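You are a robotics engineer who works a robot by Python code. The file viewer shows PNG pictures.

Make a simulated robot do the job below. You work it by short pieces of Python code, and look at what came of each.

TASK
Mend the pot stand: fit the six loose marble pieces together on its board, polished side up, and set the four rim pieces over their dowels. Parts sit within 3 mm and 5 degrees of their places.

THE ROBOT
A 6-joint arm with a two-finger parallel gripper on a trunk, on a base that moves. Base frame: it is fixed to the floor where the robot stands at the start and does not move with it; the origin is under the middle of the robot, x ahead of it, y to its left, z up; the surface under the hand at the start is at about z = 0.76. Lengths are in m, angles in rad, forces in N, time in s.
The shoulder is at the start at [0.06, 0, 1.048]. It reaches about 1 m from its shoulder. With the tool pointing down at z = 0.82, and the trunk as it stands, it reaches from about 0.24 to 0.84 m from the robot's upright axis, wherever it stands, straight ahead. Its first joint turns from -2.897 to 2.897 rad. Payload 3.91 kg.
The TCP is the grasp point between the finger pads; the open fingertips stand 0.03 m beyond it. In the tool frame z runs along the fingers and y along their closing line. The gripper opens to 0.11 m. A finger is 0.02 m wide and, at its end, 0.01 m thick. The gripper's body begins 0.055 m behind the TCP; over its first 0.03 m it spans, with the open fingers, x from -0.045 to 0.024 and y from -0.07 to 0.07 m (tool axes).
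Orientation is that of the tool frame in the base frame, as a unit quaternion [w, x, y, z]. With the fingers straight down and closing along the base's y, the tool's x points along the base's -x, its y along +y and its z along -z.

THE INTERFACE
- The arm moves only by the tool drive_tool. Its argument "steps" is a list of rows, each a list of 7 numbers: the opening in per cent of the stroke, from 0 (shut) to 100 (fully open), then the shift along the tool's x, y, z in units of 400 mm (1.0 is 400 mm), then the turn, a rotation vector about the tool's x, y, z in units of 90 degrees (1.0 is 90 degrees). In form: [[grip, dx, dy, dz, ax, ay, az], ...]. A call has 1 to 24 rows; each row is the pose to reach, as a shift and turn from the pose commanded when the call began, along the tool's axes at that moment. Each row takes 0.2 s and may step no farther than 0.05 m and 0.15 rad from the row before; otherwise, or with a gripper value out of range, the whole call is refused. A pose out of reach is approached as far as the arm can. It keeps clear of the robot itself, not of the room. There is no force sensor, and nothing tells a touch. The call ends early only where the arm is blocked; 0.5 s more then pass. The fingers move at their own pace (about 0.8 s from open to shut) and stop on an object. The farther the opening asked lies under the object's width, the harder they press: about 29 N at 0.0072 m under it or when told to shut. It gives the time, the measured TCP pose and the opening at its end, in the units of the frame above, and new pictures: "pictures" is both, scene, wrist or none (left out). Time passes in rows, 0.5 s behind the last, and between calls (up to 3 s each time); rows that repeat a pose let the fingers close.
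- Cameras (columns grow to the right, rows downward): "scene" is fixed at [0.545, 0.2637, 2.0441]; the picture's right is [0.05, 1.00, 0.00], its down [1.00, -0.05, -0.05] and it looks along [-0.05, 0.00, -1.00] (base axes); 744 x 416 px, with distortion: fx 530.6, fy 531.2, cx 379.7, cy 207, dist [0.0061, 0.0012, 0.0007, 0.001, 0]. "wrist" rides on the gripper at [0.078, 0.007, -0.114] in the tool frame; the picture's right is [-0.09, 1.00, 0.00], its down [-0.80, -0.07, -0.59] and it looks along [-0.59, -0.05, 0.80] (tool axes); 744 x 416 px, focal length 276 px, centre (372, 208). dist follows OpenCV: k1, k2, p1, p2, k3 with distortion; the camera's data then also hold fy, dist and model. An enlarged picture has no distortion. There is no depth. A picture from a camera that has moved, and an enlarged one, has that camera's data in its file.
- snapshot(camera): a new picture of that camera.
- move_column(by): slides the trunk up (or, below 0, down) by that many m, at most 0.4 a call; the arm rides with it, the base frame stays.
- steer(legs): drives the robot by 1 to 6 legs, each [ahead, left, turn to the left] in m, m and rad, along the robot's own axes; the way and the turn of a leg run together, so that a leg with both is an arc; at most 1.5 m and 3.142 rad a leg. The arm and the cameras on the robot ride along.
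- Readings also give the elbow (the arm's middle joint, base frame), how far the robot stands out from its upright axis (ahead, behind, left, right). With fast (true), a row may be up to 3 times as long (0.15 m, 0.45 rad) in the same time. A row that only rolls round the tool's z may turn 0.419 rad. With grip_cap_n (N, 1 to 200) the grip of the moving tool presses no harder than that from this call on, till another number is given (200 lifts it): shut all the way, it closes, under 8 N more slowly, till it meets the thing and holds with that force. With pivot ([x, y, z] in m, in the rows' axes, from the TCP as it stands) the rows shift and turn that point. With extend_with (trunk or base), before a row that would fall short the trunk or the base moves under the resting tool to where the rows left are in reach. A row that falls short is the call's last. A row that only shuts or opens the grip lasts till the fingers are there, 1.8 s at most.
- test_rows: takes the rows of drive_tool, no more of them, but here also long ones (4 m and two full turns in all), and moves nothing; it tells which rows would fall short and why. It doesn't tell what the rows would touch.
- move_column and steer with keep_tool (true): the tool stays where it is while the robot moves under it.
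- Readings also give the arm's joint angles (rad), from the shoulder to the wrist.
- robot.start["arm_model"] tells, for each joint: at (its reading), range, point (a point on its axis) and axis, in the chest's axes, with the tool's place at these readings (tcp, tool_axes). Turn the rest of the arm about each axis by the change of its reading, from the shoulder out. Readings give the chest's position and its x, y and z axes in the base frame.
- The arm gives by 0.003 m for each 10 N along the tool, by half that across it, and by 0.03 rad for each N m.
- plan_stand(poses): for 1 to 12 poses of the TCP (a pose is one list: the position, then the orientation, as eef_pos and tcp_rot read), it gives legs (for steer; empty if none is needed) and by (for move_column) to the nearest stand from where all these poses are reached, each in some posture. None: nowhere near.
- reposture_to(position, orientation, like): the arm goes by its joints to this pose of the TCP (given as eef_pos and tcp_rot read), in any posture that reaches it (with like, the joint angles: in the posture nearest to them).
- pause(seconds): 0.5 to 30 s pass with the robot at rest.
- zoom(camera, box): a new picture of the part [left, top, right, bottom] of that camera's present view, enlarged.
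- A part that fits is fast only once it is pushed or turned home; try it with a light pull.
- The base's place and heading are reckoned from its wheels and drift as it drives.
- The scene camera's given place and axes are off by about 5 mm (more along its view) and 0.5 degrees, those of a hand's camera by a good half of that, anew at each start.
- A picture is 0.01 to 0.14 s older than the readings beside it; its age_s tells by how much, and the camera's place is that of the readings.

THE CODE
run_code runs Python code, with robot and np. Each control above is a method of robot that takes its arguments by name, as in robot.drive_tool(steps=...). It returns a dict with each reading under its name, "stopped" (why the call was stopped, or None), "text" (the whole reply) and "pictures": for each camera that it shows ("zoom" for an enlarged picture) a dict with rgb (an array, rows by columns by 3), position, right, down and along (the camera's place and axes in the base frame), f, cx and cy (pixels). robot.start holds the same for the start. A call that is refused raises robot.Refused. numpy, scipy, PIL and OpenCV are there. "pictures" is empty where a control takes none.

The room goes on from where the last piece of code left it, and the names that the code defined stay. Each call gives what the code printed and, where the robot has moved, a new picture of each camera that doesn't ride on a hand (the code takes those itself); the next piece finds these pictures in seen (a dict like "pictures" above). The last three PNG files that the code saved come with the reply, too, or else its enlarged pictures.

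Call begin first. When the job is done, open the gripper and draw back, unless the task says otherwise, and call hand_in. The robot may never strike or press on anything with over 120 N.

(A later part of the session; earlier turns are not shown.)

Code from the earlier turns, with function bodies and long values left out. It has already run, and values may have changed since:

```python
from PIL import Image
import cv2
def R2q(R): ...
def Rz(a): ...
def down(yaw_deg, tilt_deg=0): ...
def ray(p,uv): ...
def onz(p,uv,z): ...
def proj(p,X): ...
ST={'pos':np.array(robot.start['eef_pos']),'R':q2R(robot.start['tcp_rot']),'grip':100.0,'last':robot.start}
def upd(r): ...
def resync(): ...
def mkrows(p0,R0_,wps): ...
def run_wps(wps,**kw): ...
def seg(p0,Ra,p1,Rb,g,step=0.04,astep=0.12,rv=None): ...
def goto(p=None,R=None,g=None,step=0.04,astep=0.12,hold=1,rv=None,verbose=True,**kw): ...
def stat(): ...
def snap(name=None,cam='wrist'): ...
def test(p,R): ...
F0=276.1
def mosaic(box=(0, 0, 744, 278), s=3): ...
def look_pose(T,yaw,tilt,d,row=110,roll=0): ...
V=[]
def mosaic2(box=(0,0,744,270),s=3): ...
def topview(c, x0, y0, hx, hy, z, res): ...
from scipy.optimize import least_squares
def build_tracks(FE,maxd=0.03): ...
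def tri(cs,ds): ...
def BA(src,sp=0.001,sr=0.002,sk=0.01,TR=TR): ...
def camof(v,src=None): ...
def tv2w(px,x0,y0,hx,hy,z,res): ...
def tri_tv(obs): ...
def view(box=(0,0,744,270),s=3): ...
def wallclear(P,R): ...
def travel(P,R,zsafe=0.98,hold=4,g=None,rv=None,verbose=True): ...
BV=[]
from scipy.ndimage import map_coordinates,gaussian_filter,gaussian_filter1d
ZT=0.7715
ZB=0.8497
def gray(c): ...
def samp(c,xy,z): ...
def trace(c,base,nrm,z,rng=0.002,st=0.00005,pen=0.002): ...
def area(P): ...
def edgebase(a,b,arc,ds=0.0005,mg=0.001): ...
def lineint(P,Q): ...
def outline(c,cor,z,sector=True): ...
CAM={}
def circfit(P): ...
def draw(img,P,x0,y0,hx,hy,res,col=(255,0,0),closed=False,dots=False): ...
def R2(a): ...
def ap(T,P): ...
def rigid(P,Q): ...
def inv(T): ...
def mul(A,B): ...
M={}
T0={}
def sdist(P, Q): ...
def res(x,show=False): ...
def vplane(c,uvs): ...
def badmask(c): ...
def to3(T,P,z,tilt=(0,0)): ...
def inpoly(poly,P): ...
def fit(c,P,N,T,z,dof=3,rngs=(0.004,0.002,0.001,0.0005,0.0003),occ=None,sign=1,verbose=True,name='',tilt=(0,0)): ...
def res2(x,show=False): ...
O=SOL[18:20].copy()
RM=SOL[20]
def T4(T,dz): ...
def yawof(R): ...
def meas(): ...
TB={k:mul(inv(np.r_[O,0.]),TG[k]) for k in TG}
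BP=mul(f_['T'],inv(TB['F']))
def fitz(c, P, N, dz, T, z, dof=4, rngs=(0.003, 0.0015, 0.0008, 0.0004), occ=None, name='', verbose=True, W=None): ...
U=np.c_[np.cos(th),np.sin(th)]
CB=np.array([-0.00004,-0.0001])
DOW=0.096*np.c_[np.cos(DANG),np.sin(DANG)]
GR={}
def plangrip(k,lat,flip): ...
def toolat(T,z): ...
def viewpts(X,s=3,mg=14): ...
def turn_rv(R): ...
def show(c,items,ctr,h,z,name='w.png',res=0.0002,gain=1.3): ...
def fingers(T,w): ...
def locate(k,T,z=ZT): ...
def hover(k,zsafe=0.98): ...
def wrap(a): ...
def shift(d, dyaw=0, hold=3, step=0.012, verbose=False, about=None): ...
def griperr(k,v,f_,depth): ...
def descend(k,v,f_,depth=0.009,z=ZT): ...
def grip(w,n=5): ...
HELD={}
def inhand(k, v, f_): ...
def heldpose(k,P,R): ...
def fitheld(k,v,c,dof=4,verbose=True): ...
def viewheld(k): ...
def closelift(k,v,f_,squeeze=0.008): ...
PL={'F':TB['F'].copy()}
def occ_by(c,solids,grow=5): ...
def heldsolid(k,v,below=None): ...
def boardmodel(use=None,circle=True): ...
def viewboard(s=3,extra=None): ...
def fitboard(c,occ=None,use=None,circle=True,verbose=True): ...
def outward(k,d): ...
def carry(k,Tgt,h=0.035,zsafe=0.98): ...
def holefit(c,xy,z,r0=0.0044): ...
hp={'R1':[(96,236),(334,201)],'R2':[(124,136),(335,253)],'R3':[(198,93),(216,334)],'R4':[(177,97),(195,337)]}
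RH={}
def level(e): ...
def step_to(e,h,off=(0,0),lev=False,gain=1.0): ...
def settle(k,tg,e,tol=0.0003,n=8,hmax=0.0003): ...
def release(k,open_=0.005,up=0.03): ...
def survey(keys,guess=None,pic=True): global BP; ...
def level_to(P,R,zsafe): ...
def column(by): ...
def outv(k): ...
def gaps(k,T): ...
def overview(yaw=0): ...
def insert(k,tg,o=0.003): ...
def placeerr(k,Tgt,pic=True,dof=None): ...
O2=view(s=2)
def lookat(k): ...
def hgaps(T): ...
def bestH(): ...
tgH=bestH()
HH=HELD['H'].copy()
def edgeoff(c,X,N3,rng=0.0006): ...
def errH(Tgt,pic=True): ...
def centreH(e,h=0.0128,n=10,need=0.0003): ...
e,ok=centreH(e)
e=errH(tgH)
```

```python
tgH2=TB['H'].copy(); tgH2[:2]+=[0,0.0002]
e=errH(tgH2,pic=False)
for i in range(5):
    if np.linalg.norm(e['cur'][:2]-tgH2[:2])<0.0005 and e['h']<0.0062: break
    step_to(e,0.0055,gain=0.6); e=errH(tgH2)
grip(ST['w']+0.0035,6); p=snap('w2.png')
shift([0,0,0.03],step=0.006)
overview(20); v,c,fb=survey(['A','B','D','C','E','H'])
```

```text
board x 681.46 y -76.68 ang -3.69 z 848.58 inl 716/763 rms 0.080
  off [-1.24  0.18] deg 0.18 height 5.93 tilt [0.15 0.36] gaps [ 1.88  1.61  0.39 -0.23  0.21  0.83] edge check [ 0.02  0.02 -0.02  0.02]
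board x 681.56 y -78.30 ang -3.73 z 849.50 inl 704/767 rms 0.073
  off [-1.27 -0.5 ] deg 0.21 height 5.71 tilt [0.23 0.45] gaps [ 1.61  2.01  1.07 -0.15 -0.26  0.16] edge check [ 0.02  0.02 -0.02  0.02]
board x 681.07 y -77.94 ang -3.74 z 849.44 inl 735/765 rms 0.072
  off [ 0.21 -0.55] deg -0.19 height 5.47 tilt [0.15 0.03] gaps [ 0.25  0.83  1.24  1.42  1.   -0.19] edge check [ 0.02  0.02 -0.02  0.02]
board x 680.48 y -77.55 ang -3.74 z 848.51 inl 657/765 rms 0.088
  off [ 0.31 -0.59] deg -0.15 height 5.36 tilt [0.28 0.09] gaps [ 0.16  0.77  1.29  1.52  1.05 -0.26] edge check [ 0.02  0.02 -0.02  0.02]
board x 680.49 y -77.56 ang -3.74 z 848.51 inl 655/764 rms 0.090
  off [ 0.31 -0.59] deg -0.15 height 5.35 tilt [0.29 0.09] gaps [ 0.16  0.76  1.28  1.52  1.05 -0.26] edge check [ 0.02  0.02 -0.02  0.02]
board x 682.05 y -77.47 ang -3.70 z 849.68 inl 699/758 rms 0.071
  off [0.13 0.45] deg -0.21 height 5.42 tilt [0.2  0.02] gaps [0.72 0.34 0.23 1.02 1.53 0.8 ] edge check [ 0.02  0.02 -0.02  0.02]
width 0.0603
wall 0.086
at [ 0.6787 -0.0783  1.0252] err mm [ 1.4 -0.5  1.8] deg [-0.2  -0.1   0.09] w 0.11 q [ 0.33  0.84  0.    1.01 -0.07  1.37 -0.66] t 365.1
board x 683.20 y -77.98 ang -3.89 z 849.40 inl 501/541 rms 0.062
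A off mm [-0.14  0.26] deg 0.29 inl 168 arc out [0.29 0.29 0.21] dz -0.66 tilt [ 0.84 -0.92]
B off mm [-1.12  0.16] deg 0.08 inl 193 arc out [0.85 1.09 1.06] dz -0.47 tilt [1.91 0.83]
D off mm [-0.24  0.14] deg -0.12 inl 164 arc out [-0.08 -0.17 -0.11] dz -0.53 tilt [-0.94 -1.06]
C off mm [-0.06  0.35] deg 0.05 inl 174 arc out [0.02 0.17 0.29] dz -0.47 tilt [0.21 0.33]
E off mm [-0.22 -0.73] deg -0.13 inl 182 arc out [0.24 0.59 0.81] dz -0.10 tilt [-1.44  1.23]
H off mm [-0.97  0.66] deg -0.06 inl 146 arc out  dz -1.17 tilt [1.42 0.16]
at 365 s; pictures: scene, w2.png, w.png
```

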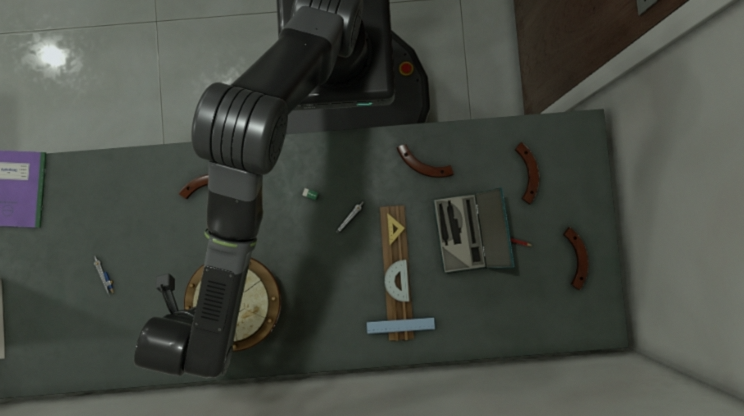

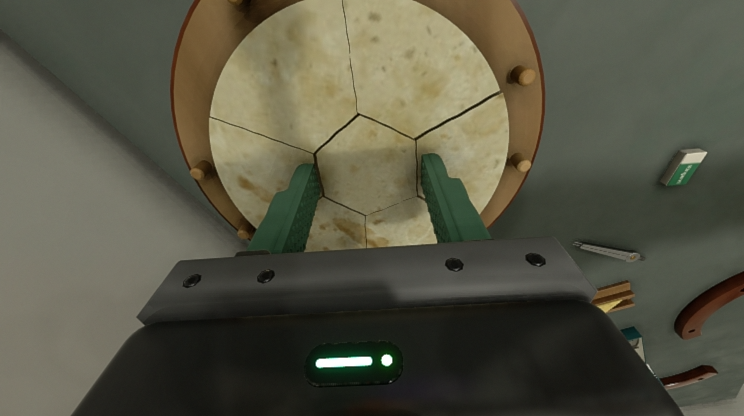

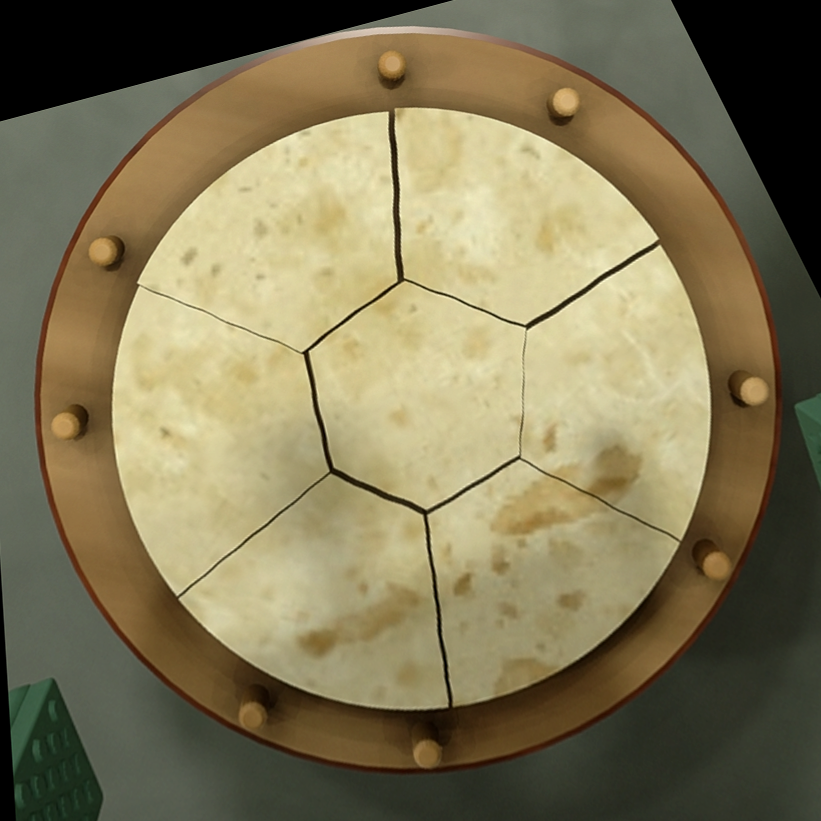

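```python
def arcout(k,T=None):
    a=(np.linalg.norm(ap(PL[k] if T is None else T,M[k]['E'][0]),axis=1)-RM)*1e3; return a[[1,len(a)//2,-2]]
def track(keys,pic=True):
    v,c=viewboard(); fb=fitboard(c,use=[k for k in PL if k not in keys],verbose=False); assert fb['n']>0.5*fb['nv'] and fb['n']>60
    s=''
    for k in keys:
        best=None
        u=TB['B' if k=='H' else k][:2]; u=u/np.linalg.norm(u)
        for dd in (0,-0.0005,-0.001):
            f_=fit(c,M[k]['P'],M[k]['N'],mul(fb['T'],PL[k]+np.r_[u*dd,0]),fb['z'],3,rngs=(0.0005,0.0003,0.0002),verbose=False,name=k)
            if f_ and (best is None or f_['n']>best['n']): best=f_
        if best and best['n']>45: PL[k]=mul(inv(fb['T']),best['T']); s+=' %s %s n%d'%(k,arcout(k).round(2) if k!='H' else ((PL[k]-TB[k])[:2]*1e3).round(2),best['n'])
    Tt=mul(inv(fb['T']),np.r_[v['apos'][:2],np.radians(yawof(v['aR']))]); tipz=v['apos'][2]-0.03-fb['z']
    print('board',(fb['T'][:2]*1e3).round(1),fb['n'],'/',fb['nv'],'face r %.2f ang %.1f tip z %.1f'%((np.linalg.norm(ap(Tt,[0.01,0]))-RM)*1e3,np.degrees(np.arctan2(Tt[1],Tt[0])),tipz*1e3),s)
    if pic: Image.fromarray(np.clip(c['rgb']*1.3,0,255).astype(np.uint8)).save('w.png')
    return Tt,tipz,fb
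def poke_start(ang,skew=0):
    u=np.array([np.cos(np.radians(ang)),np.sin(np.radians(ang))]); tb=u*(RM+0.0135); yaw=np.degrees(wrap(np.radians(ang+skew)+BP[2]))
    ST['grip']=2.; P=np.r_[ap(BP,tb),ZB+0.03+0.012]; level_to(P,down(yaw),0.93)
    Tt,tz,fb=track([],pic=False); shift(np.r_[R2(BP[2])@(tb-Tt[:2]),-0.007-tz],step=0.005); return u
u=poke_start(142); Tt,tz,fb=track(['B','H'])
```

```text
at [ 0.6106 -0.0138  0.8927] err mm [-0.2 -0.8  1. ] deg [ 0.11 -0.04 -0.05] w 0.0019 q [ 0.28  0.82  0.    1.48  0.    0.84 -2.69] t 371.6
board [682.2 -77.9] 671 / 705 face r 22.37 ang 142.6 tip z 13.6 
board [682.7 -77.3] 416 / 455 face r 22.72 ang 141.8 tip z -6.5  B [0.97 1.16 1.08] n157 H [-1.06  0.67] n73
at 373 s; pictures: scene
```

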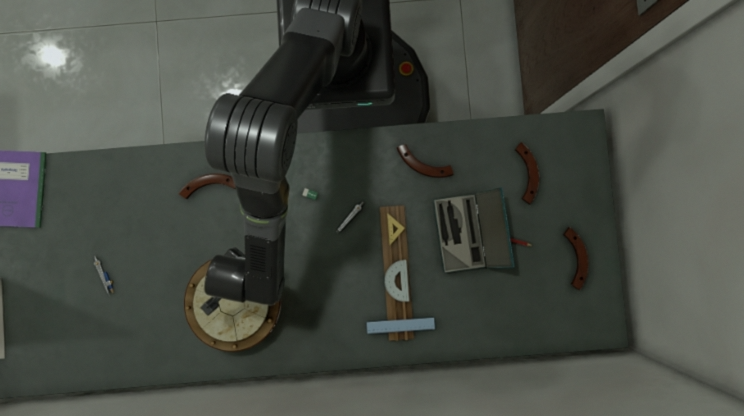

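```python
_tr=track
def track(keys,pic=True):
    v,c=viewboard(); fb=fitboard(c,use=[k for k in PL if k not in keys],verbose=False); assert fb['n']>0.5*fb['nv'] and fb['n']>60
    s=''
    for k in keys:
        best=None
        u=TB['B' if k=='H' else k][:2]; u=u/np.linalg.norm(u)
        for dd in (0,-0.0005,-0.001):
            f_=fit(c,M[k]['P'],M[k]['N'],mul(fb['T'],PL[k]+np.r_[u*dd,0]),fb['z'],3,rngs=(0.0005,0.0003,0.0002),verbose=False,name=k)
            if f_ and (best is None or f_['n']>best['n']): best=f_
        if best and best['n']>45: PL[k]=mul(inv(fb['T']),best['T']); s+=' %s %s n%d'%(k,arcout(k).round(2) if k!='H' else ((PL[k]-TB[k])[:2]*1e3).round(2),best['n'])
    Tt=mul(inv(fb['T']),np.r_[v['apos'][:2],np.radians(yawof(v['aR']))]); tipz=v['apos'][2]-0.03-fb['z']
    print('board',(fb['T'][:2]*1e3).round(1),fb['n'],'/',fb['nv'],'face r %.2f ang %.1f tip z %.1f'%((np.linalg.norm(ap(Tt,[-0.01,0]))-RM)*1e3,np.degrees(np.arctan2(Tt[1],Tt[0])),tipz*1e3),s)
    if pic: Image.fromarray(np.clip(c['rgb']*1.3,0,255).astype(np.uint8)).save('w.png')
    return Tt,tipz,fb
def push(k,u,keys,goal=0.0,idx=slice(0,3),n=8):
    Tt,tz,fb=track(keys)
    for i in range(n):
        if arcout(k)[idx].max()<goal+0.15: break
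        fr=np.linalg.norm(ap(Tt,[-0.01,0]))-RM
        if fr<-0.002: break
        st=max(0.0005,(fr-arcout(k)[1]*1e-3)*0.8); shift(np.r_[-R2(BP[2])@u*st,0]); Tt,tz,fb=track(keys)
push('B',u,['B','H'],goal=0.0,idx=slice(0,2))
```

```text
board [682.7 -77.3] 413 / 458 face r 2.72 ang 141.9 tip z -6.5  B [0.97 1.16 1.09] n162 H [-1.06  0.67] n72
board [682.5 -77.6] 425 / 463 face r 1.43 ang 142.0 tip z -7.1  B [0.98 1.17 1.09] n155 H [-1.07  0.67] n73
board [682.5 -77.6] 428 / 467 face r 1.47 ang 142.0 tip z -7.0  B [0.98 1.17 1.09] n156 H [-1.07  0.67] n74
board [683.3 -78. ] 434 / 471 face r 1.07 ang 141.7 tip z -7.4  B [0.45 0.82 1.  ] n148 H [-1.02  0.65] n71
board [682.5 -77.9] 430 / 474 face r 0.29 ang 141.5 tip z -7.2  B [-0.07  0.49  0.93] n126 H [-0.95  0.65] n71
board [682.6 -77.9] 435 / 476 face r 0.25 ang 141.5 tip z -7.2  B [-0.11  0.47  0.93] n125 H [-0.94  0.66] n68
board [682.8 -77.7] 452 / 478 face r -0.60 ang 141.4 tip z -7.0  B [-1.03 -0.16  0.75] n130 H [-0.43  0.37] n66
at 379 s; pictures: scene
```

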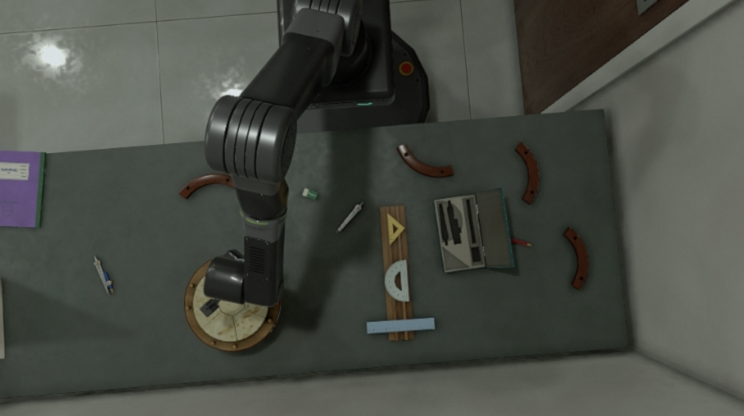

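```python
def poke_end(u): shift(np.r_[R2(BP[2])@u*0.003,0],hold=1); shift([0,0,0.025],step=0.008,hold=0)
def poke_start(ang,skew=0,r=0.0135):
    u=np.array([np.cos(np.radians(ang)),np.sin(np.radians(ang))]); tb=u*(RM+r); yaw=np.degrees(wrap(np.radians(ang+skew)+BP[2])); print('yaw',yaw)
    ST['grip']=2.; P=np.r_[ap(BP,tb),ZB+0.03+0.012]; level_to(P,down(yaw),0.92)
    Tt,tz,fb=track([],pic=False); shift(np.r_[R2(BP[2])@(tb-Tt[:2]),-0.007-tz],step=0.005); return u
poke_end(u); BP[:2]=[0.6827,-0.0778]
u=poke_start(171.5,14,0.0155); Tt,tz,fb=track(['B','H'])
for i in range(9):
    if arcout('B')[2]<0.15: break
    shift(np.r_[-R2(BP[2])@u*(0.001 if i<2 else 0.0005),0]); Tt,tz,fb=track(['B','H'])
```

```text
yaw -178.39026269813462
at [ 0.583  -0.0572  0.894 ] err mm [-2.7 -0.7  2.3] deg [-0.12  0.34  0.11] w 0.0019 q [ 0.38  0.82  0.    1.49 -0.    0.84  2.74] t 393.0
board [682.1 -77.9] 574 / 597 face r 7.01 ang 172.2 tip z 14.3 
board [681.9 -78. ] 366 / 379 face r 4.44 ang 171.4 tip z -7.0  B [-1.12 -0.2   0.77] n138 H [-0.33  0.29] n62
board [683.1 -77.6] 372 / 384 face r 3.49 ang 171.7 tip z -6.9  B [-1.12 -0.2   0.76] n130 H [-0.36  0.28] n64
board [682.8 -77.6] 376 / 396 face r 1.63 ang 171.8 tip z -6.5  B [-1.13 -0.21  0.76] n128 H [-0.35  0.26] n65
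board [682.7 -78.3] 383 / 407 face r 0.99 ang 171.8 tip z -7.1  B [-0.99 -0.52  0.08] n112 H [-0.13  0.24] n56
at 398 s; pictures: scene
```

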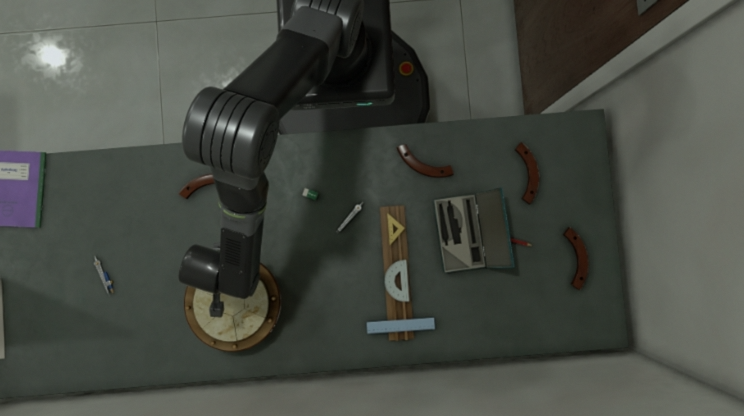

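```python
poke_end(u)
u=poke_start(224); push('E',u,['E','H'],goal=0.05)
poke_end(u); overview(-100); v,c,fb=survey(['A','B','D','C','E','H'])
```

```text
yaw -139.89026269813468
at [ 0.61   -0.142   0.8932] err mm [ 1.7 -1.5  1.5] deg [-0.23  0.28 -0.23] w 0.0019 q [ 0.49  0.92  0.    1.26 -0.    0.96  1.96] t 402.6
board [682.9 -77.6] 621 / 652 face r 2.91 ang -134.9 tip z 13.9 
board [682.1 -77.4] 367 / 388 face r 4.30 ang -136.5 tip z -6.9  E [0.23 0.58 0.83] n183
board [682.8 -76.8] 371 / 394 face r 1.86 ang -136.4 tip z -6.9  E [0.22 0.58 0.84] n177 H [-0.21  0.36] n46
board [682.1 -77.7] 384 / 412 face r 0.42 ang -136.6 tip z -7.9  E [0.12 0.36 0.55] n177 H [-0.27  0.36] n47
board [682.1 -77.7] 381 / 412 face r 0.43 ang -136.6 tip z -7.9  E [0.12 0.36 0.55] n177 H [-0.28  0.37] n47
board [682.1 -77.7] 381 / 411 face r 0.43 ang -136.6 tip z -7.9  E [0.12 0.36 0.55] n178 H [-0.28  0.37] n47
board [682.3 -77.4] 332 / 415 face r -0.74 ang -136.6 tip z -7.8  E [-0.91 -0.81 -0.45] n104 H [-0.06  0.48] n53
wall 0.1
at [ 0.6844 -0.0758  1.0237] err mm [ 0.  -1.6  0.3] deg [ 0.01 -0.13  0.  ] w 0.1094 q [0.38 0.82 0.   1.   0.11 1.33 1.34] t 414.5
board x 681.87 y -78.22 ang -3.77 z 847.93 inl 485/540 rms 0.063
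A off mm [0.18 0.39] deg 0.08 inl 159 arc out [0.43 0.37 0.22] dz -0.89 tilt [-0.22 -0.91]
B off mm [ 0.44 -0.26] deg -0.58 inl 120 arc out [-0.74 -0.51 -0.16] dz -2.45 tilt [-0.67 -1.14]
D off mm [-0.23  0.19] deg -0.17 inl 166 arc out [-0.15 -0.21 -0.12] dz 0.19 tilt [ 0.03 -0.12]
C off mm [0.1  0.36] deg -0.08 inl 187 arc out [0.12 0.3  0.42] dz -0.57 tilt [-0.15 -1.22]
E off mm [0.86 0.34] deg -0.10 inl 96 arc out [-0.96 -0.92 -0.6 ] dz -0.51 tilt [0.07 0.76]
H off mm [-0.11  0.52] deg -0.57 inl 114 arc out  dz -2.03 tilt [ 0.33 -1.03]
at 415 s; pictures: scene, w.png
```

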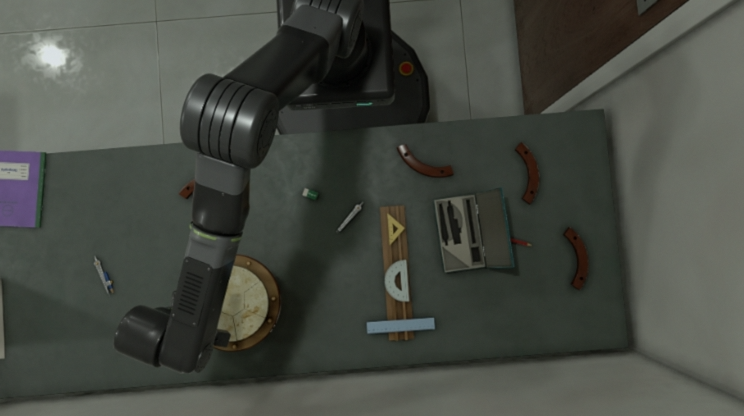

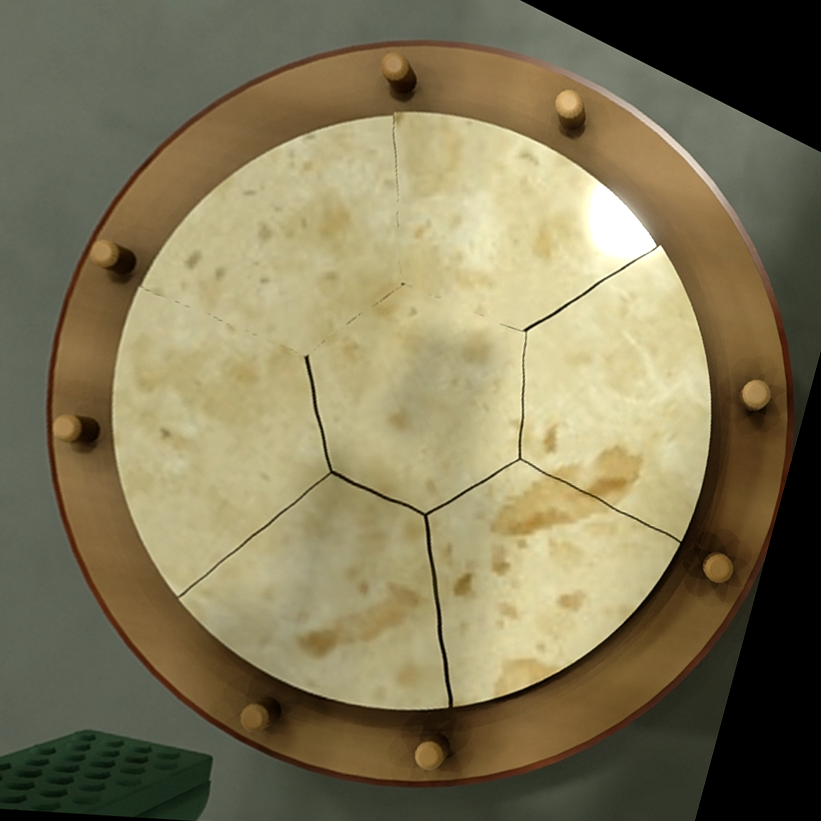

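```python
DV=[]
for vv,bp in [(BV[0],np.r_[O,0]),(BV[1],np.r_[O,0]),(BV[2],np.r_[O,0]),(BV[3],np.r_[0.681,-0.0773,np.radians(-3.89)]),(V[0],np.r_[O,0])]:
    c=camof(vv); P_,N_,dz_=boardmodel(['F']); f_=fitz(c,P_,N_,dz_,bp,ZB,verbose=False); DV.append((c,f_['T'],f_['z']-0.012))
DV.append((camof(v),fb['T'],fb['z']-0.012))
def ringscore(c,ctr,z,r,sel):
    u=U[::6][sel]; a=samp(c,ctr+u*(r-0.00018),z); b=samp(c,ctr+u*(r+0.00018),z); return np.sqrt(np.abs(np.log(a+5)-np.log(b+5))+0.01).sum()
def dscore(i,p,hs,r):
    s=0
    for c,T,zb in DV:
        ctr=ap(T,p); uv=proj(c,np.r_[ctr,zb+0.006])[0]; H_,W_=c['rgb'].shape[:2]
        if i is not None and (i,id(c)) not in VIS: continue
        d=ctr-c['position'][:2]; far=(U[::6]@d)>0
        s+=ringscore(c,ctr,zb,r,~far)+ringscore(c,ctr,zb+hs,r,far)
    return s
VIS=set()
for i,p in enumerate(DOW):
    for c,T,zb in DV:
        uv=proj(c,np.r_[ap(T,p),zb+0.006])[0].astype(int); H_,W_=c['rgb'].shape[:2]
        if 35<uv[0]<W_-35 and 35<uv[1]<H_-35 and not badmask(c)[uv[1]-25:uv[1]+25,uv[0]-25:uv[0]+25].any(): VIS.add((i,id(c)))
D2=DOW.copy(); hs,rd=0.0098,0.004
for it in range(2):
    for i in range(8):
        g_=np.arange(-0.0008,0.00081,0.0001); S=np.array([[dscore(i,D2[i]+[a,b],hs,rd) for b in g_] for a in g_]); S=gaussian_filter(S,0.8); a,b=np.unravel_index(S.argmax(),S.shape); D2[i]+=[g_[a],g_[b]]
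    best=max((sum(dscore(i,D2[i],h_,r_) for i in range(8)),h_,r_) for h_ in np.arange(0.008,0.012,0.00025) for r_ in np.arange(0.0037,0.0044,0.00005)); hs,rd=best[1:]
print('shoulder height',hs,'radius',rd); print((np.linalg.norm(D2-CB,axis=1)*1e3).round(2),(np.degrees(np.arctan2(*(D2-CB).T[::-1]))%360).round(2)); print([(np.linalg.norm(D2[i]-D2[i+1])*1e3).round(2) for i in (0,2,4,6)])
for ht in np.arange(0.010,0.0131,0.0005):
    print(round(ht,4),[round(sum(ringscore(c,ap(T,D2[i]),zb+ht,r_,slice(None)) for i in range(8) for c,T,zb in DV if (i,id(c)) in VIS)) for r_ in (0.0022,0.0024,0.0026,0.0028,0.003)])
```

```text
shoulder height 0.011500000000000003 radius 0.0038000000000000004
[97.12 96.95 96.99 96.88 94.83 97.   96.97 96.97] [  6.76  66.79  96.81 156.67 186.8  246.73 276.74 336.82]
[np.float64(97.08), np.float64(96.74), np.float64(95.82), np.float64(97.1)]
0.01 [482, 501, 518, 542, 577]
0.0105 [496, 519, 535, 545, 562]
0.011 [511, 540, 552, 555, 558]
0.0115 [521, 555, 567, 569, 567]
0.012 [523, 558, 577, 583, 581]
0.0125 [518, 554, 583, 595, 603]
0.013 [511, 549, 582, 606, 626]
at 415 s; pictures: none, as the robot has not moved
```

```python
RD=0.097; PH=6.77
DANG=np.radians(PH+np.array([0,60,90,150,180,240,270,330])); DOW=RD*np.c_[np.cos(DANG),np.sin(DANG)]+CB
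ZR=0.7735
for k in hp:
    a,b=[onz(CAM[k],proj(CAM[k],np.r_[h,0.775]),ZR)[0,:2] for h in RH[k]]; n=np.array([np.cos(T0[k][2]),np.sin(T0[k][2])])
    T0[k]=np.r_[(a+b)/2+n*RD*(1-np.cos(np.pi/6)),T0[k][2]]; print(k,np.linalg.norm(a-b).round(5))
for k,a in dict(R1=210,R3=120,R4=30,R2=300).items():
    a=np.radians(PH+a); TB[k]=np.r_[RD*np.cos(a)+CB[0],RD*np.sin(a)+CB[1],a]
    GR[k]=dict(G=np.r_[-0.0007,0,np.pi/2 if k=='R2' else -np.pi/2],w=0.024)
k='R1'; P,R=toolat(mul(T0[k],GR[k]['G']),0.825); ST['grip']=50.; level_to(P,R,0.95)
vr=view((279,40,465,240),4); Image.fromarray(np.clip(vr['rgb']*1.8,0,255).astype(np.uint8)).save('w.png')
c=camof(O2); uv=proj(c,[0.58,0.725,0.767])[0].astype(int); print(uv)
Image.fromarray(np.clip(cv2.resize(c['rgb'][210:310,200:300],(600,600),interpolation=cv2.INTER_CUBIC)*2.5,0,255).astype(np.uint8)).save('w2.png')
```

```text
R1 0.09701
R2 0.09693
R3 0.0972
R4 0.09702
at [ 0.3913 -0.1433  0.8261] err mm [ 0.8 -0.5  1.1] deg [ 0.15  0.17 -0.19] w 0.0548 q [ 0.75  0.84  0.    1.8  -0.    0.51 -2.46] t 424.2
[238 260]
at 424 s; pictures: scene, w.png, w2.png
```

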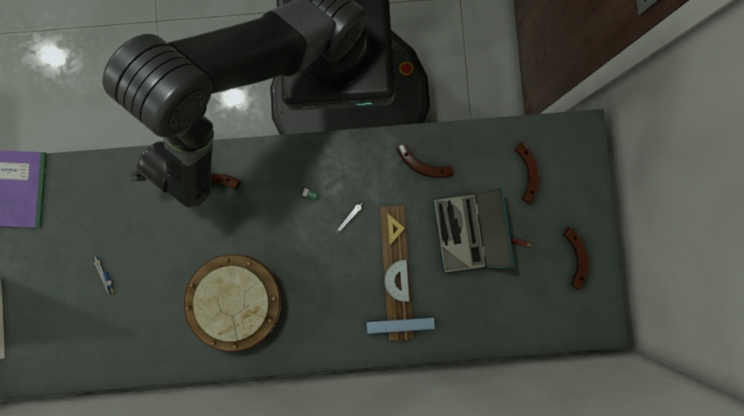

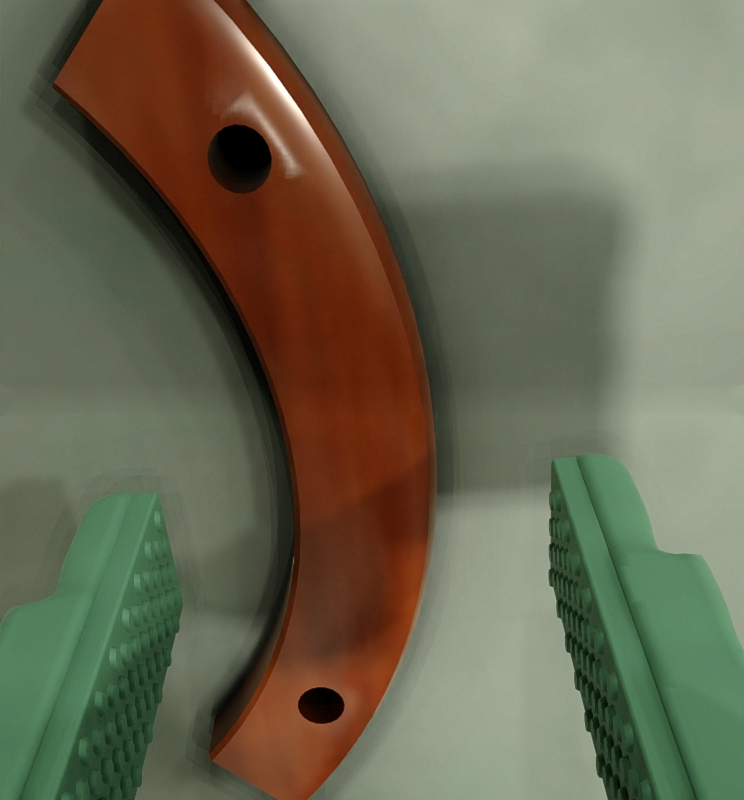

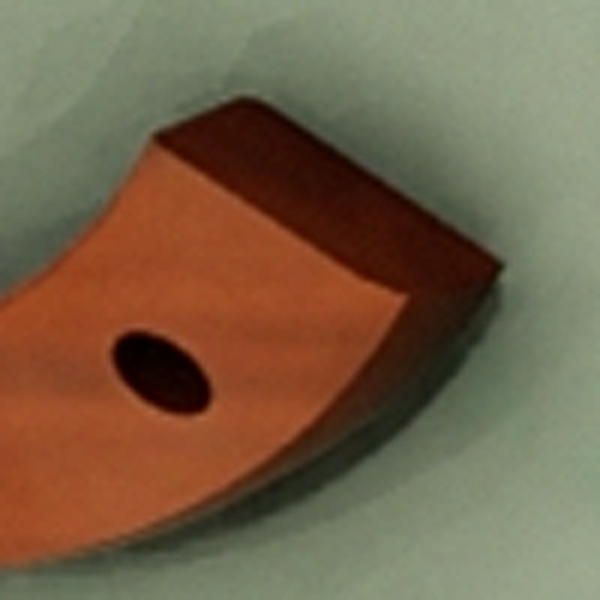

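```python
def arcpts(r,a0=-44.85,a1=44.85,n=46):
    a=np.radians(np.linspace(a0,a1,n)); return np.c_[r*np.cos(a)-RD,r*np.sin(a)]
HC=arcpts(RD,-30,30,2); uu=U[::6]
for k in hp:
    M[k]=dict(P=np.vstack([h+uu*0.00439 for h in HC]),N=np.vstack([-uu,-uu]),poly=np.vstack([arcpts(0.108),arcpts(0.0848)[::-1]]))
    dl=np.radians(4.5)*(1 if k=='R2' else -1)   # toward the end that is far from the camera
    GR[k]=dict(G=np.r_[0.0962*np.cos(dl)-RD,0.0962*np.sin(dl),dl+(np.pi/2 if k=='R2' else -np.pi/2)],w=0.024)
def rimsolids(T,z_,tl=(0,0),h=0.014):
    o,i=arcpts(0.108,n=13),arcpts(0.0848,n=13); S=[]
    for j in range(12):
        X=to3(T,np.vstack([o[j:j+2],i[j:j+2]]),z_,tl); S.append(np.vstack([X,X-[0,0,h]]))
    return S
def fitrim(k,c,T,z_,tl=(0,0),dof=4,wide=True,verbose=True):
    if wide: T=fit(c,M[k]['P'],M[k]['N'],T,z_,3,rngs=(0.003,0.002,0.001),tilt=tl,verbose=False,name=k)['T']
    f_=fit(c,M[k]['P'],M[k]['N'],T,z_,dof,rngs=(0.001,0.0005,0.0003),tilt=tl,verbose=verbose,name=k)
    f_['each']=((f_['ok']<60).sum(),(f_['ok']>=60).sum())
    if verbose: print('   holes',f_['each'])
    return f_
_loc=locate
def locate(k,T,z=ZT):
    if k[0]!='R': return _loc(k,T,z)
    v=viewpts(np.c_[ap(T,M[k]['poly']),np.full(len(M[k]['poly']),ZR)],4,6); c=camof(v); return v,c,fitrim(k,c,T,ZR)
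def drawrim(c,k,f_,name='w.png',gain=1.7):
    im=np.clip(c['rgb']*gain,0,255).astype(np.uint8)
    for q in proj(c,f_['Y'])[::2]: cv2.circle(im,(int(q[0]),int(q[1])),1,(0,255,255),-1)
    for q in proj(c,to3(f_['T'],M[k]['poly'],f_['z'],f_['tilt'])): cv2.circle(im,(int(q[0]),int(q[1])),1,(0,0,255),-1)
    Image.fromarray(im).save(name)
def rimdescend(k,depth=0.007):
    v,c,f_=locate(k,T0[k]); d,dy=griperr(k,v,f_,depth); shift(d+[0,0,0.003],dy)
    for i in range(6):
        v,c,f_=locate(k,f_['T']); d,dy=griperr(k,v,f_,depth)
        if abs(d[2])<0.0006 and np.abs(d).max()<0.001: break
        shift(d*0.8,dy*0.8)
    drawrim(c,k,f_); return v,c,f_
v,c,f_=rimdescend('R1')
```

```text
R1 x 390.32 y -143.72 ang -171.74 z 772.53 tilt [0. 0.] inl 79/79/120 rms 0.021
   holes (np.int64(50), np.int64(29))
to go mm [ -0.69   7.87 -29.97] yaw -4.31 lean [-0.24  0.07]
R1 x 390.68 y -143.06 ang -171.78 z 773.43 tilt [0. 0.] inl 72/72/120 rms 0.026
   holes (np.int64(39), np.int64(33))
to go mm [-0.45  0.48 -2.64] yaw -0.23 lean [0.09 0.29]
R1 x 390.31 y -142.57 ang -171.73 z 773.54 tilt [0. 0.] inl 75/75/120 rms 0.025
   holes (np.int64(42), np.int64(33))
to go mm [-0.11  0.24 -0.93] yaw -0.26 lean [0.08 0.32]
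R1 x 390.81 y -143.59 ang -171.72 z 773.40 tilt [0. 0.] inl 75/75/120 rms 0.026
   holes (np.int64(43), np.int64(32))
to go mm [-0.03 -0.18  0.05] yaw 0.24 lean [ 0.01 -0.15]
at 427 s; pictures: scene, w.png
```

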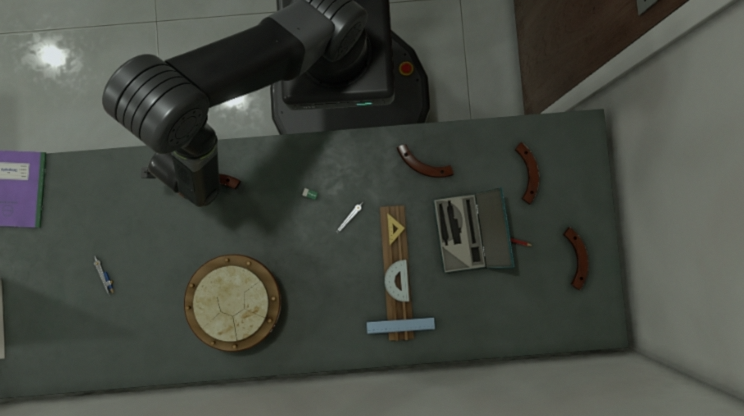

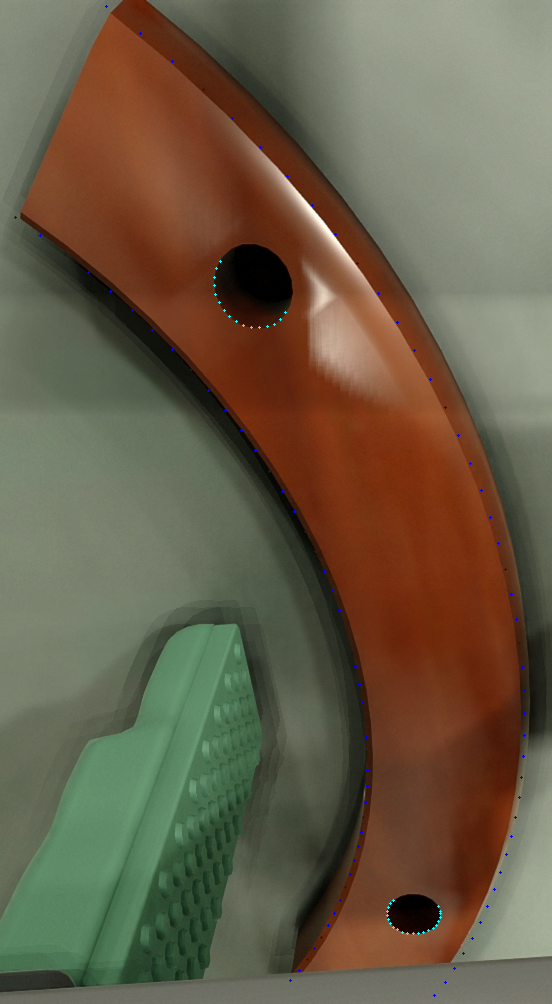

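```python
def badmask(c):
    if 'bad' not in c:
        im=cv2.GaussianBlur(c['rgb'],(0,0),1.5).astype(np.float32); s=c['f']/F0
        b=((im[...,1]>1.35*im[...,0]+2)).astype(np.uint8)
        b=cv2.morphologyEx(b,cv2.MORPH_OPEN,np.ones((3,3),np.uint8))
        H,W=b.shape; u=(np.arange(W)-c['cx'])/s+372; v=(np.arange(H)-c['cy'])/s+208
        b[v[:,None]>(255-(u[None]-180)*(19/375)-2)]=1
        b[:2]=1;b[-2:]=1;b[:,:2]=1;b[:,-2:]=1
        c['bad']=cv2.dilate(b,np.ones((int(2*s)|1,)*2,np.uint8))
    return c['bad']
for k in hp: M[k]['poly']=np.vstack([arcpts(0.108,-44.55,44.55),arcpts(0.0848,-44.55,44.55)[::-1]])
def rimheld(k,wide=False):
    T,z_,tl=heldpose(k,ST['mpos'],ST['mR']); v=viewpts(to3(T,M[k]['poly'],z_),4,6); c=camof(v); T,z_,tl=heldpose(k,v['apos'],v['aR'])
    f_=fitrim(k,c,T,z_,tl,wide=wide); HELD[k]=inhand(k,v,f_); print('in hand',(HELD[k][:3,3]*1e3).round(2),'yaw',np.degrees(np.arctan2(HELD[k][1,0],HELD[k][0,0])).round(2),'w',ST['w']); return v,c,f_
def rimlift(k,f_):
    v,c,f_=locate(k,f_['T']); HELD[k]=inhand(k,v,f_)
    grip(0.028,5); grip(0.016,6); rimheld(k,True)
    shift([0,0,0.025],step=0.008); v,c,f_=rimheld(k); drawrim(c,k,f_); return v,c,f_
v,c,f_=rimlift('R1',f_)
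```

```text
R1 x 390.79 y -143.63 ang -171.74 z 773.44 tilt [0. 0.] inl 120/120/120 rms 0.036
   holes (np.int64(60), np.int64(60))
width 0.0281
width 0.0238
R1 x 391.46 y -142.21 ang -172.00 z 775.08 tilt [-0.12  0.18] inl 120/120/120 rms 0.055
   holes (np.int64(60), np.int64(60))
in hand [ 7.33 -0.04 22.15] yaw 85.57 w 0.0238
R1 x 390.30 y -143.02 ang -171.96 z 798.32 tilt [-0.14  0.17] inl 112/115/120 rms 0.052
   holes (np.int64(60), np.int64(52))
in hand [ 7.29 -0.07 22.21] yaw 85.55 w 0.0238
at 433 s; pictures: scene, w.png
```

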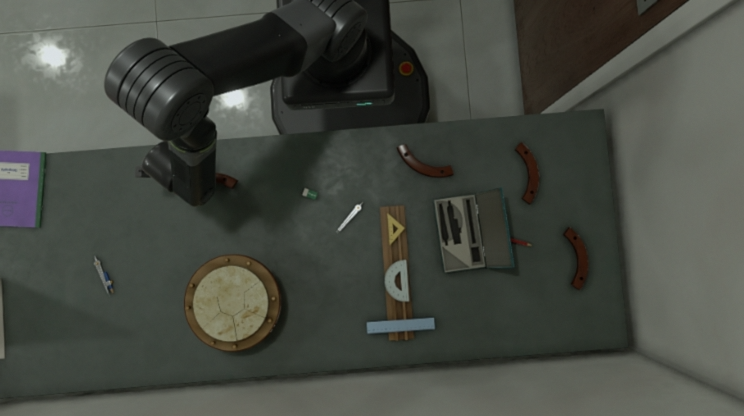

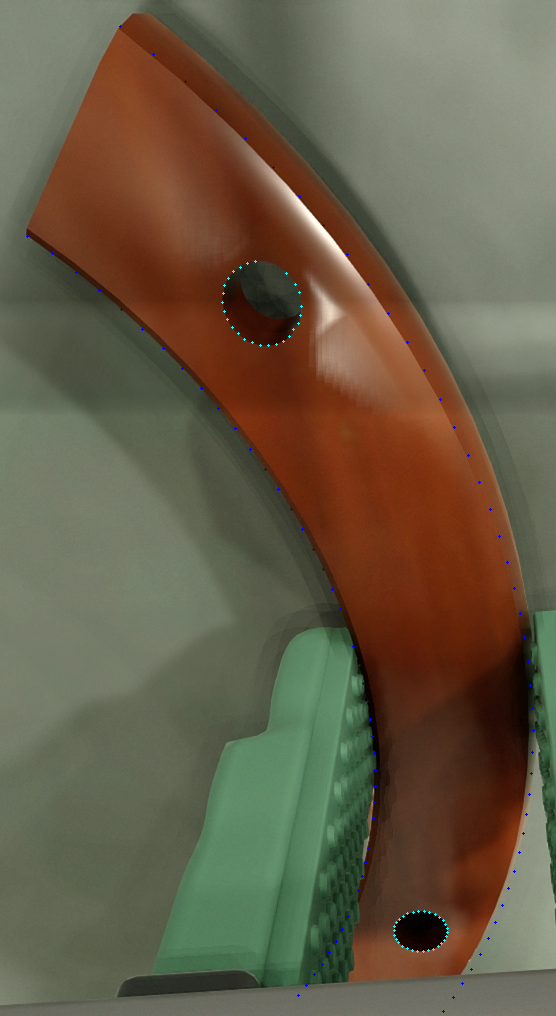

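```python
cr=camof(vr); fr=fitrim('R1',cr,T0['R1'],ZR)
def radprof(c,T,z_,tl,r0,r1):
    out=[]
    for a0 in range(-40,41,10):
        rr=np.arange(r0,r1,0.00003); I=[]
        for r_ in rr:
            uv=proj(c,to3(T,arcpts(r_,a0-4,a0+4,12),z_,tl))-.5; I.append(map_coordinates(gray(c),[uv[:,1],uv[:,0]],order=1,mode='nearest').mean())
        G=gaussian_filter1d(np.array(I),3,order=1); j=np.abs(G[6:-6]).argmax()+6; out.append('%.2f(%+.0f)'%(rr[j]*1e3,G[j]*10))
    return ' '.join(out)
print('table inner',radprof(cr,fr['T'],fr['z'],(0,0),0.0852,0.0872)); print('table outer',radprof(cr,fr['T'],fr['z'],(0,0),0.1035,0.1068))
print('hand inner',radprof(c,f_['T'],f_['z'],f_['tilt'],0.0852,0.0872)); print('hand outer',radprof(c,f_['T'],f_['z'],f_['tilt'],0.1035,0.1068))
f6=fit(c,M['R1']['P'],M['R1']['N'],f_['T'],f_['z'],6,rngs=(0.0005,0.0003),tilt=f_['tilt'],name='6dof')
f6=fit(cr,M['R1']['P'],M['R1']['N'],fr['T'],fr['z'],6,rngs=(0.0005,0.0003),name='6dof table')
for cc,ff in((cr,fr),(c,f_)):
    print([np.round(holefit(cc,ap(ff['T'],h),ff['z'])[1]*1e3,3) for h in HC])
```

```text
R1 x 390.30 y -143.79 ang -171.75 z 772.61 tilt [0. 0.] inl 120/120/120 rms 0.034
   holes (np.int64(60), np.int64(60))
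table inner 85.56(+11) 85.56(+10) 85.56(+9) 85.56(+10) 85.56(+10) 85.56(+10) 85.56(+8) 85.56(+11) 85.56(+18)
table outer 106.62(+5) 106.62(+2) 103.71(+1) 104.55(+1) 105.21(-1) 105.36(+1) 104.31(+2) 106.59(+14) 106.59(+4)
hand inner 87.00(-1) 85.59(+2) 85.59(+6) 85.59(+8) 85.59(+12) 85.59(+10) 85.56(+8) 85.53(+14) 85.47(+20)
hand outer 104.01(+0) 106.62(+6) 105.48(+2) 106.23(-1) 106.20(-1) 105.99(+1) 105.42(+1) 106.62(+13) 106.38(+2)
6dof x 390.21 y -143.16 ang -172.04 z 798.41 tilt [1.51 0.04] inl 114/115/120 rms 0.040
6dof table x 390.25 y -143.99 ang -171.81 z 773.25 tilt [ 0.4  -0.46] inl 120/120/120 rms 0.025
[np.float64(4.405), np.float64(4.432)]
[np.float64(4.437), np.float64(4.431)]
at 433 s; pictures: none, as the robot has not moved
```

```python
def rimcarry(k,h=0.040,zsafe=0.95):
    T,z_,tl=heldpose(k,ST['pos'],ST['R']); Tt=np.r_[ST['pos'][:2],np.radians(yawof(ST['R']))]
    G=mul(inv(T),Tt); Tp=mul(mul(BP,TB[k]),G); P,R=toolat(np.r_[Tp[:2],wrap(Tp[2])],ZB+0.002+h+ST['pos'][2]-z_); print('wall',wallclear(P,R),'yaw',yawof(R)); level_to(P,R,zsafe)
def holeview(k):
    T,z_,tl=heldpose(k,ST['mpos'],ST['mR']); X=to3(T,HC,z_,tl); c0=camof(dict(apos=ST['mpos'],aR=ST['mR'],f=F0,cx=372,cy=208,rgb=None)); uv=proj(c0,X); j=uv[:,1].argmin(); u_,v_=uv[j].astype(int)
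    v=view((u_-35,v_-30,u_+35,v_+30),6); return v,camof(v),j
def holeaxis(k,name='w2.png'):
    v,c,j=holeview(k); T,z_,tl=heldpose(k,v['apos'],v['aR']); top=to3(T,HC[j:j+1],z_,tl)[0]
    ct,rt,n=holefit(c,top[:2],top[2])
    # bottom circle: the arc on the side away from the camera, bright (see-through) to dark (wall)
    d=ct-c['position'][:2]; d/=np.linalg.norm(d); u=U[::3][U[::3]@d>0.35]; out=[]
    best=None
    for a in np.arange(-0.0012,0.00121,0.00004):
        for b in np.arange(-0.0012,0.00121,0.00004):
            cc=ct+[a,b]; s=(np.log(samp(c,cc+u*(rt-0.00012),top[2]-0.014)+5)-np.log(samp(c,cc+u*(rt+0.00012),top[2]-0.014)+5)).mean()
            if best is None or s>best[0]: best=(s,a,b)
    off=np.array(best[1:]); loc=R2(-T[2])@off
    print('hole r %.2f score %.2f bottom offset (outward,ccw) mm'%(rt*1e3,best[0]),(loc*1e3).round(2),'deg',np.degrees(loc/0.014).round(1))
    im=cv2.resize(np.clip(c['rgb']*1.7,0,255).astype(np.uint8),None,fx=2,fy=2,interpolation=cv2.INTER_CUBIC)
    for X,col in [(np.c_[ct+U[::10]*rt,np.full(36,top[2])],(0,255,255)),(np.c_[ct+off+U[::10]*rt,np.full(36,top[2]-0.014)],(0,0,255))]:
        for q in proj(c,X)*2: cv2.circle(im,(int(q[0]),int(q[1])),1,col,-1)
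    Image.fromarray(im).save(name); return off/0.014,v
BP=(BP+fb['T'])/2
rimcarry('R1'); v,c,f_=rimheld('R1'); drawrim(c,'R1',f_); ax,v=holeaxis('R1')
```

```text
wall 0.178 yaw 118.52497327482898
at [ 0.5982 -0.1285  0.9162] err mm [ 1.1 -3.9  2.3] deg [ 0.18  0.3  -0.02] w 0.0238 q [ 0.49  0.86  0.    1.31  0.    0.97 -2.55] t 436.8
R1 x 601.18 y -135.19 ang -147.21 z 893.47 tilt [-0.36  0.33] inl 82/98/120 rms 0.055
   holes (np.int64(60), np.int64(22))
in hand [ 7.35  0.07 22.11] yaw 85.72 w 0.0238
hole r 4.27 score 0.02 bottom offset (outward,ccw) mm [ 0.33 -1.64] deg [ 1.3 -6.7]
at 437 s; pictures: scene, w.png, w2.png
```

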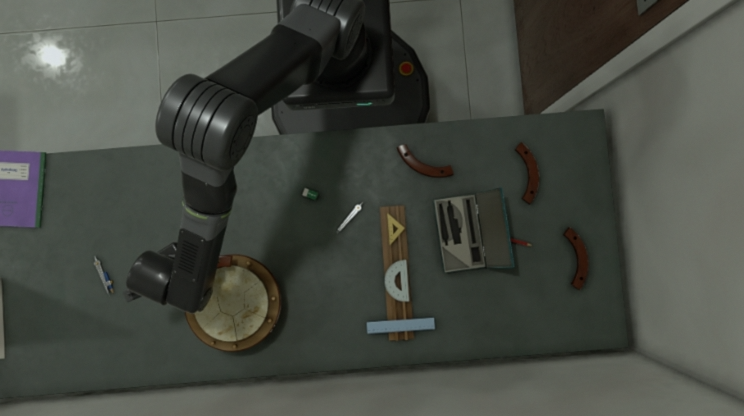

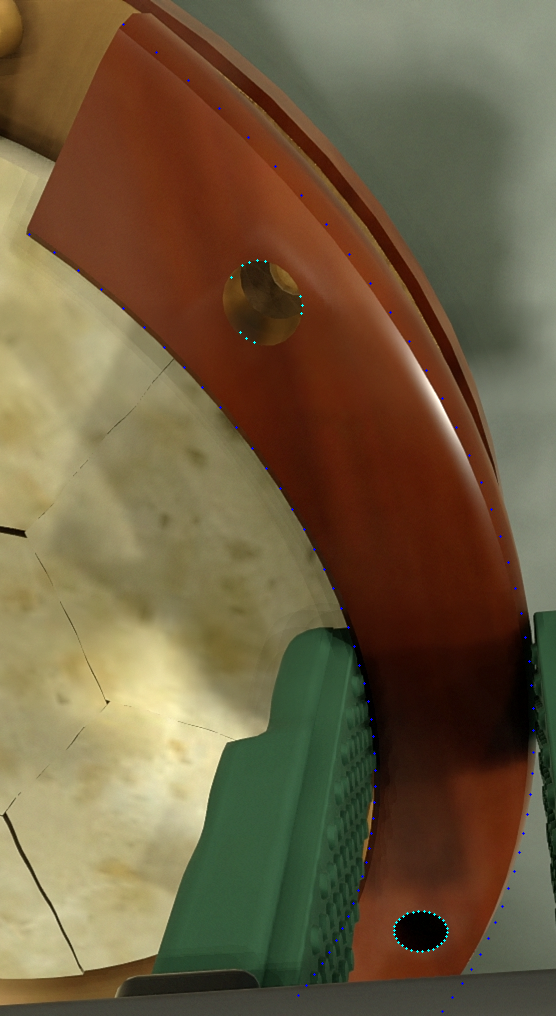

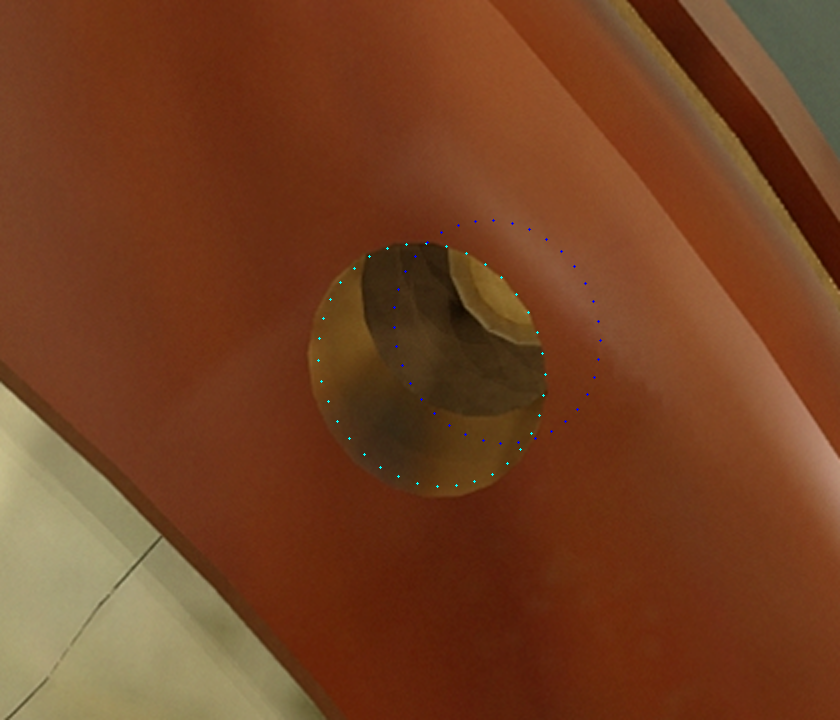

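```python
def colsamp(c,X):
    if 'cf' not in c: c['cf']=[gaussian_filter(np.sqrt(c['rgb'][...,i].astype(np.float32)+4),0.8) for i in range(3)]
    uv=proj(c,X.reshape(-1,3))-.5; return np.stack([map_coordinates(a,[uv[:,1],uv[:,0]],order=1,mode='nearest') for a in c['cf']],-1).reshape(X.shape)
def circsearch(c,ctr,u,r,rng,st=0.00005,dr=0.00013):
    ctr=np.array(ctr,float)
    for rg,s_ in ((rng,max(st,rng/12)),(0.0002,0.00002)):
        g_=np.arange(-rg,rg+s_/2,s_); A,B=np.meshgrid(g_,g_,indexing='ij'); C=ctr+np.stack([A,B,0*A],-1); u3=np.c_[u,0*u[:,0]]
        d=colsamp(c,C[:,:,None]+u3*(r-dr))-colsamp(c,C[:,:,None]+u3*(r+dr)); S=np.sqrt(np.linalg.norm(d,axis=-1)).mean(-1)
        a,b=np.unravel_index(S.argmax(),S.shape); ctr=C[a,b]
    return ctr,S.max()
def rimfit2(k,c,T,z_,tl,rng=0.0012,verbose=True):
    X=to3(T,HC,z_,tl); Q=[circsearch(c,x,U[::6],0.00442,rng) for x in X]; D=np.array([q[0] for q in Q])-c['position']
    def r(y): 
        uv=proj(c,to3(y[:3],HC,y[3],tl)); return (uv-proj(c,D+c['position'])).ravel()
    s=least_squares(r,np.r_[T,z_],x_scale=[1e-3,1e-3,0.02,1e-3]); 
    Y=np.vstack([q[0]+np.c_[U[::6]*0.00442,np.zeros(60)] for q in Q])
    return dict(T=s.x[:3],z=s.x[3],tilt=np.array(tl),Y=Y,score=[round(float(q[1]),2) for q in Q])
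def rimheld(k,rng=0.0012):
    T,z_,tl=heldpose(k,ST['mpos'],ST['mR']); v=viewpts(to3(T,M[k]['poly'],z_),4,6); c=camof(v); T,z_,tl=heldpose(k,v['apos'],v['aR'])
    f_=rimfit2(k,c,T,z_,tl,rng); HELD[k]=inhand(k,v,f_); print('in hand',(HELD[k][:3,3]*1e3).round(2),'yaw',np.degrees(np.arctan2(HELD[k][1,0],HELD[k][0,0])).round(2),'w',ST['w'],f_['score']); return v,c,f_
def holeaxis(k,name='w2.png'):
    v,c,j=holeview(k); T,z_,tl=heldpose(k,v['apos'],v['aR']); top,s0=circsearch(c,to3(T,HC[j:j+1],z_,tl)[0],U[::4],0.00442,0.0005)
    d=top[:2]-c['position'][:2]; d/=np.linalg.norm(d); u=U[::3][U[::3]@d>0.35]
    bot,s1=circsearch(c,top-[0,0,0.014],u,0.00442,0.0013); off=(bot-top)[:2]; loc=R2(-T[2])@off
    print('scores %.2f %.2f bottom offset (outward,ccw) mm'%(s0,s1),(loc*1e3).round(2),'deg',np.degrees(loc/0.014).round(1),'view dir local',(R2(-T[2])@(top-c['position'])[:2]/(c['position'][2]-top[2])).round(3),'tilt local',np.degrees(R2(-T[2])@tl).round(2))
    im=cv2.resize(np.clip(c['rgb']*1.7,0,255).astype(np.uint8),None,fx=2,fy=2,interpolation=cv2.INTER_CUBIC); ring=np.c_[U[::10]*0.00442,np.zeros(36)]
    for X,col in [(top+ring,(0,255,255)),(bot+ring,(0,0,255))]:
        for q in proj(c,X)*2: cv2.circle(im,(int(q[0]),int(q[1])),1,col,-1)
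    Image.fromarray(im).save(name); return off/0.014,v
v,c,f_=rimheld('R1'); ax,v=holeaxis('R1')
# the same measure on the rim while it lay flat on the table
for cc,ff in [(cr,fr)]+[(CAM[k],dict(T=T0[k],z=ZR)) for k in ('R1','R2')]:
    for j in (0,1):
        top,s0=circsearch(cc,to3(ff['T'],HC[j:j+1],ff['z'])[0],U[::4],0.00442,0.0005); d=top[:2]-cc['position'][:2]; vd=R2(-ff['T'][2])@d/(cc['position'][2]-top[2]); d/=np.linalg.norm(d)
        if np.linalg.norm(vd)<0.4:
            bot,s1=circsearch(cc,top-[0,0,0.014],U[::3][U[::3]@d>0.35],0.00442,0.0013); print('flat',round(s1,2),(R2(-ff['T'][2])@(bot-top)[:2]*1e3).round(2),vd.round(3))
```

```text
in hand [ 7.31 -0.02 22.18] yaw 85.63 w 0.0238 [1.92, 0.94]
scores 1.06 1.11 bottom offset (outward,ccw) mm [-0.3  -0.14] deg [-1.2 -0.6] view dir local [-0.195 -0.176] tilt local [ 0.12 -0.48]
flat 0.84 [-0.05 -0.06] [-0.122 -0.19 ]
flat 1.1 [ 0.08 -0.23] [-0.063 -0.16 ]
flat 1.29 [0.03 0.21] [-0.063  0.227]
flat 1.19 [ 1.31 -0.99] [ 0.075 -0.11 ]
flat 1.04 [0.01 0.16] [0.075 0.276]
at 437 s; pictures: w2.png
```

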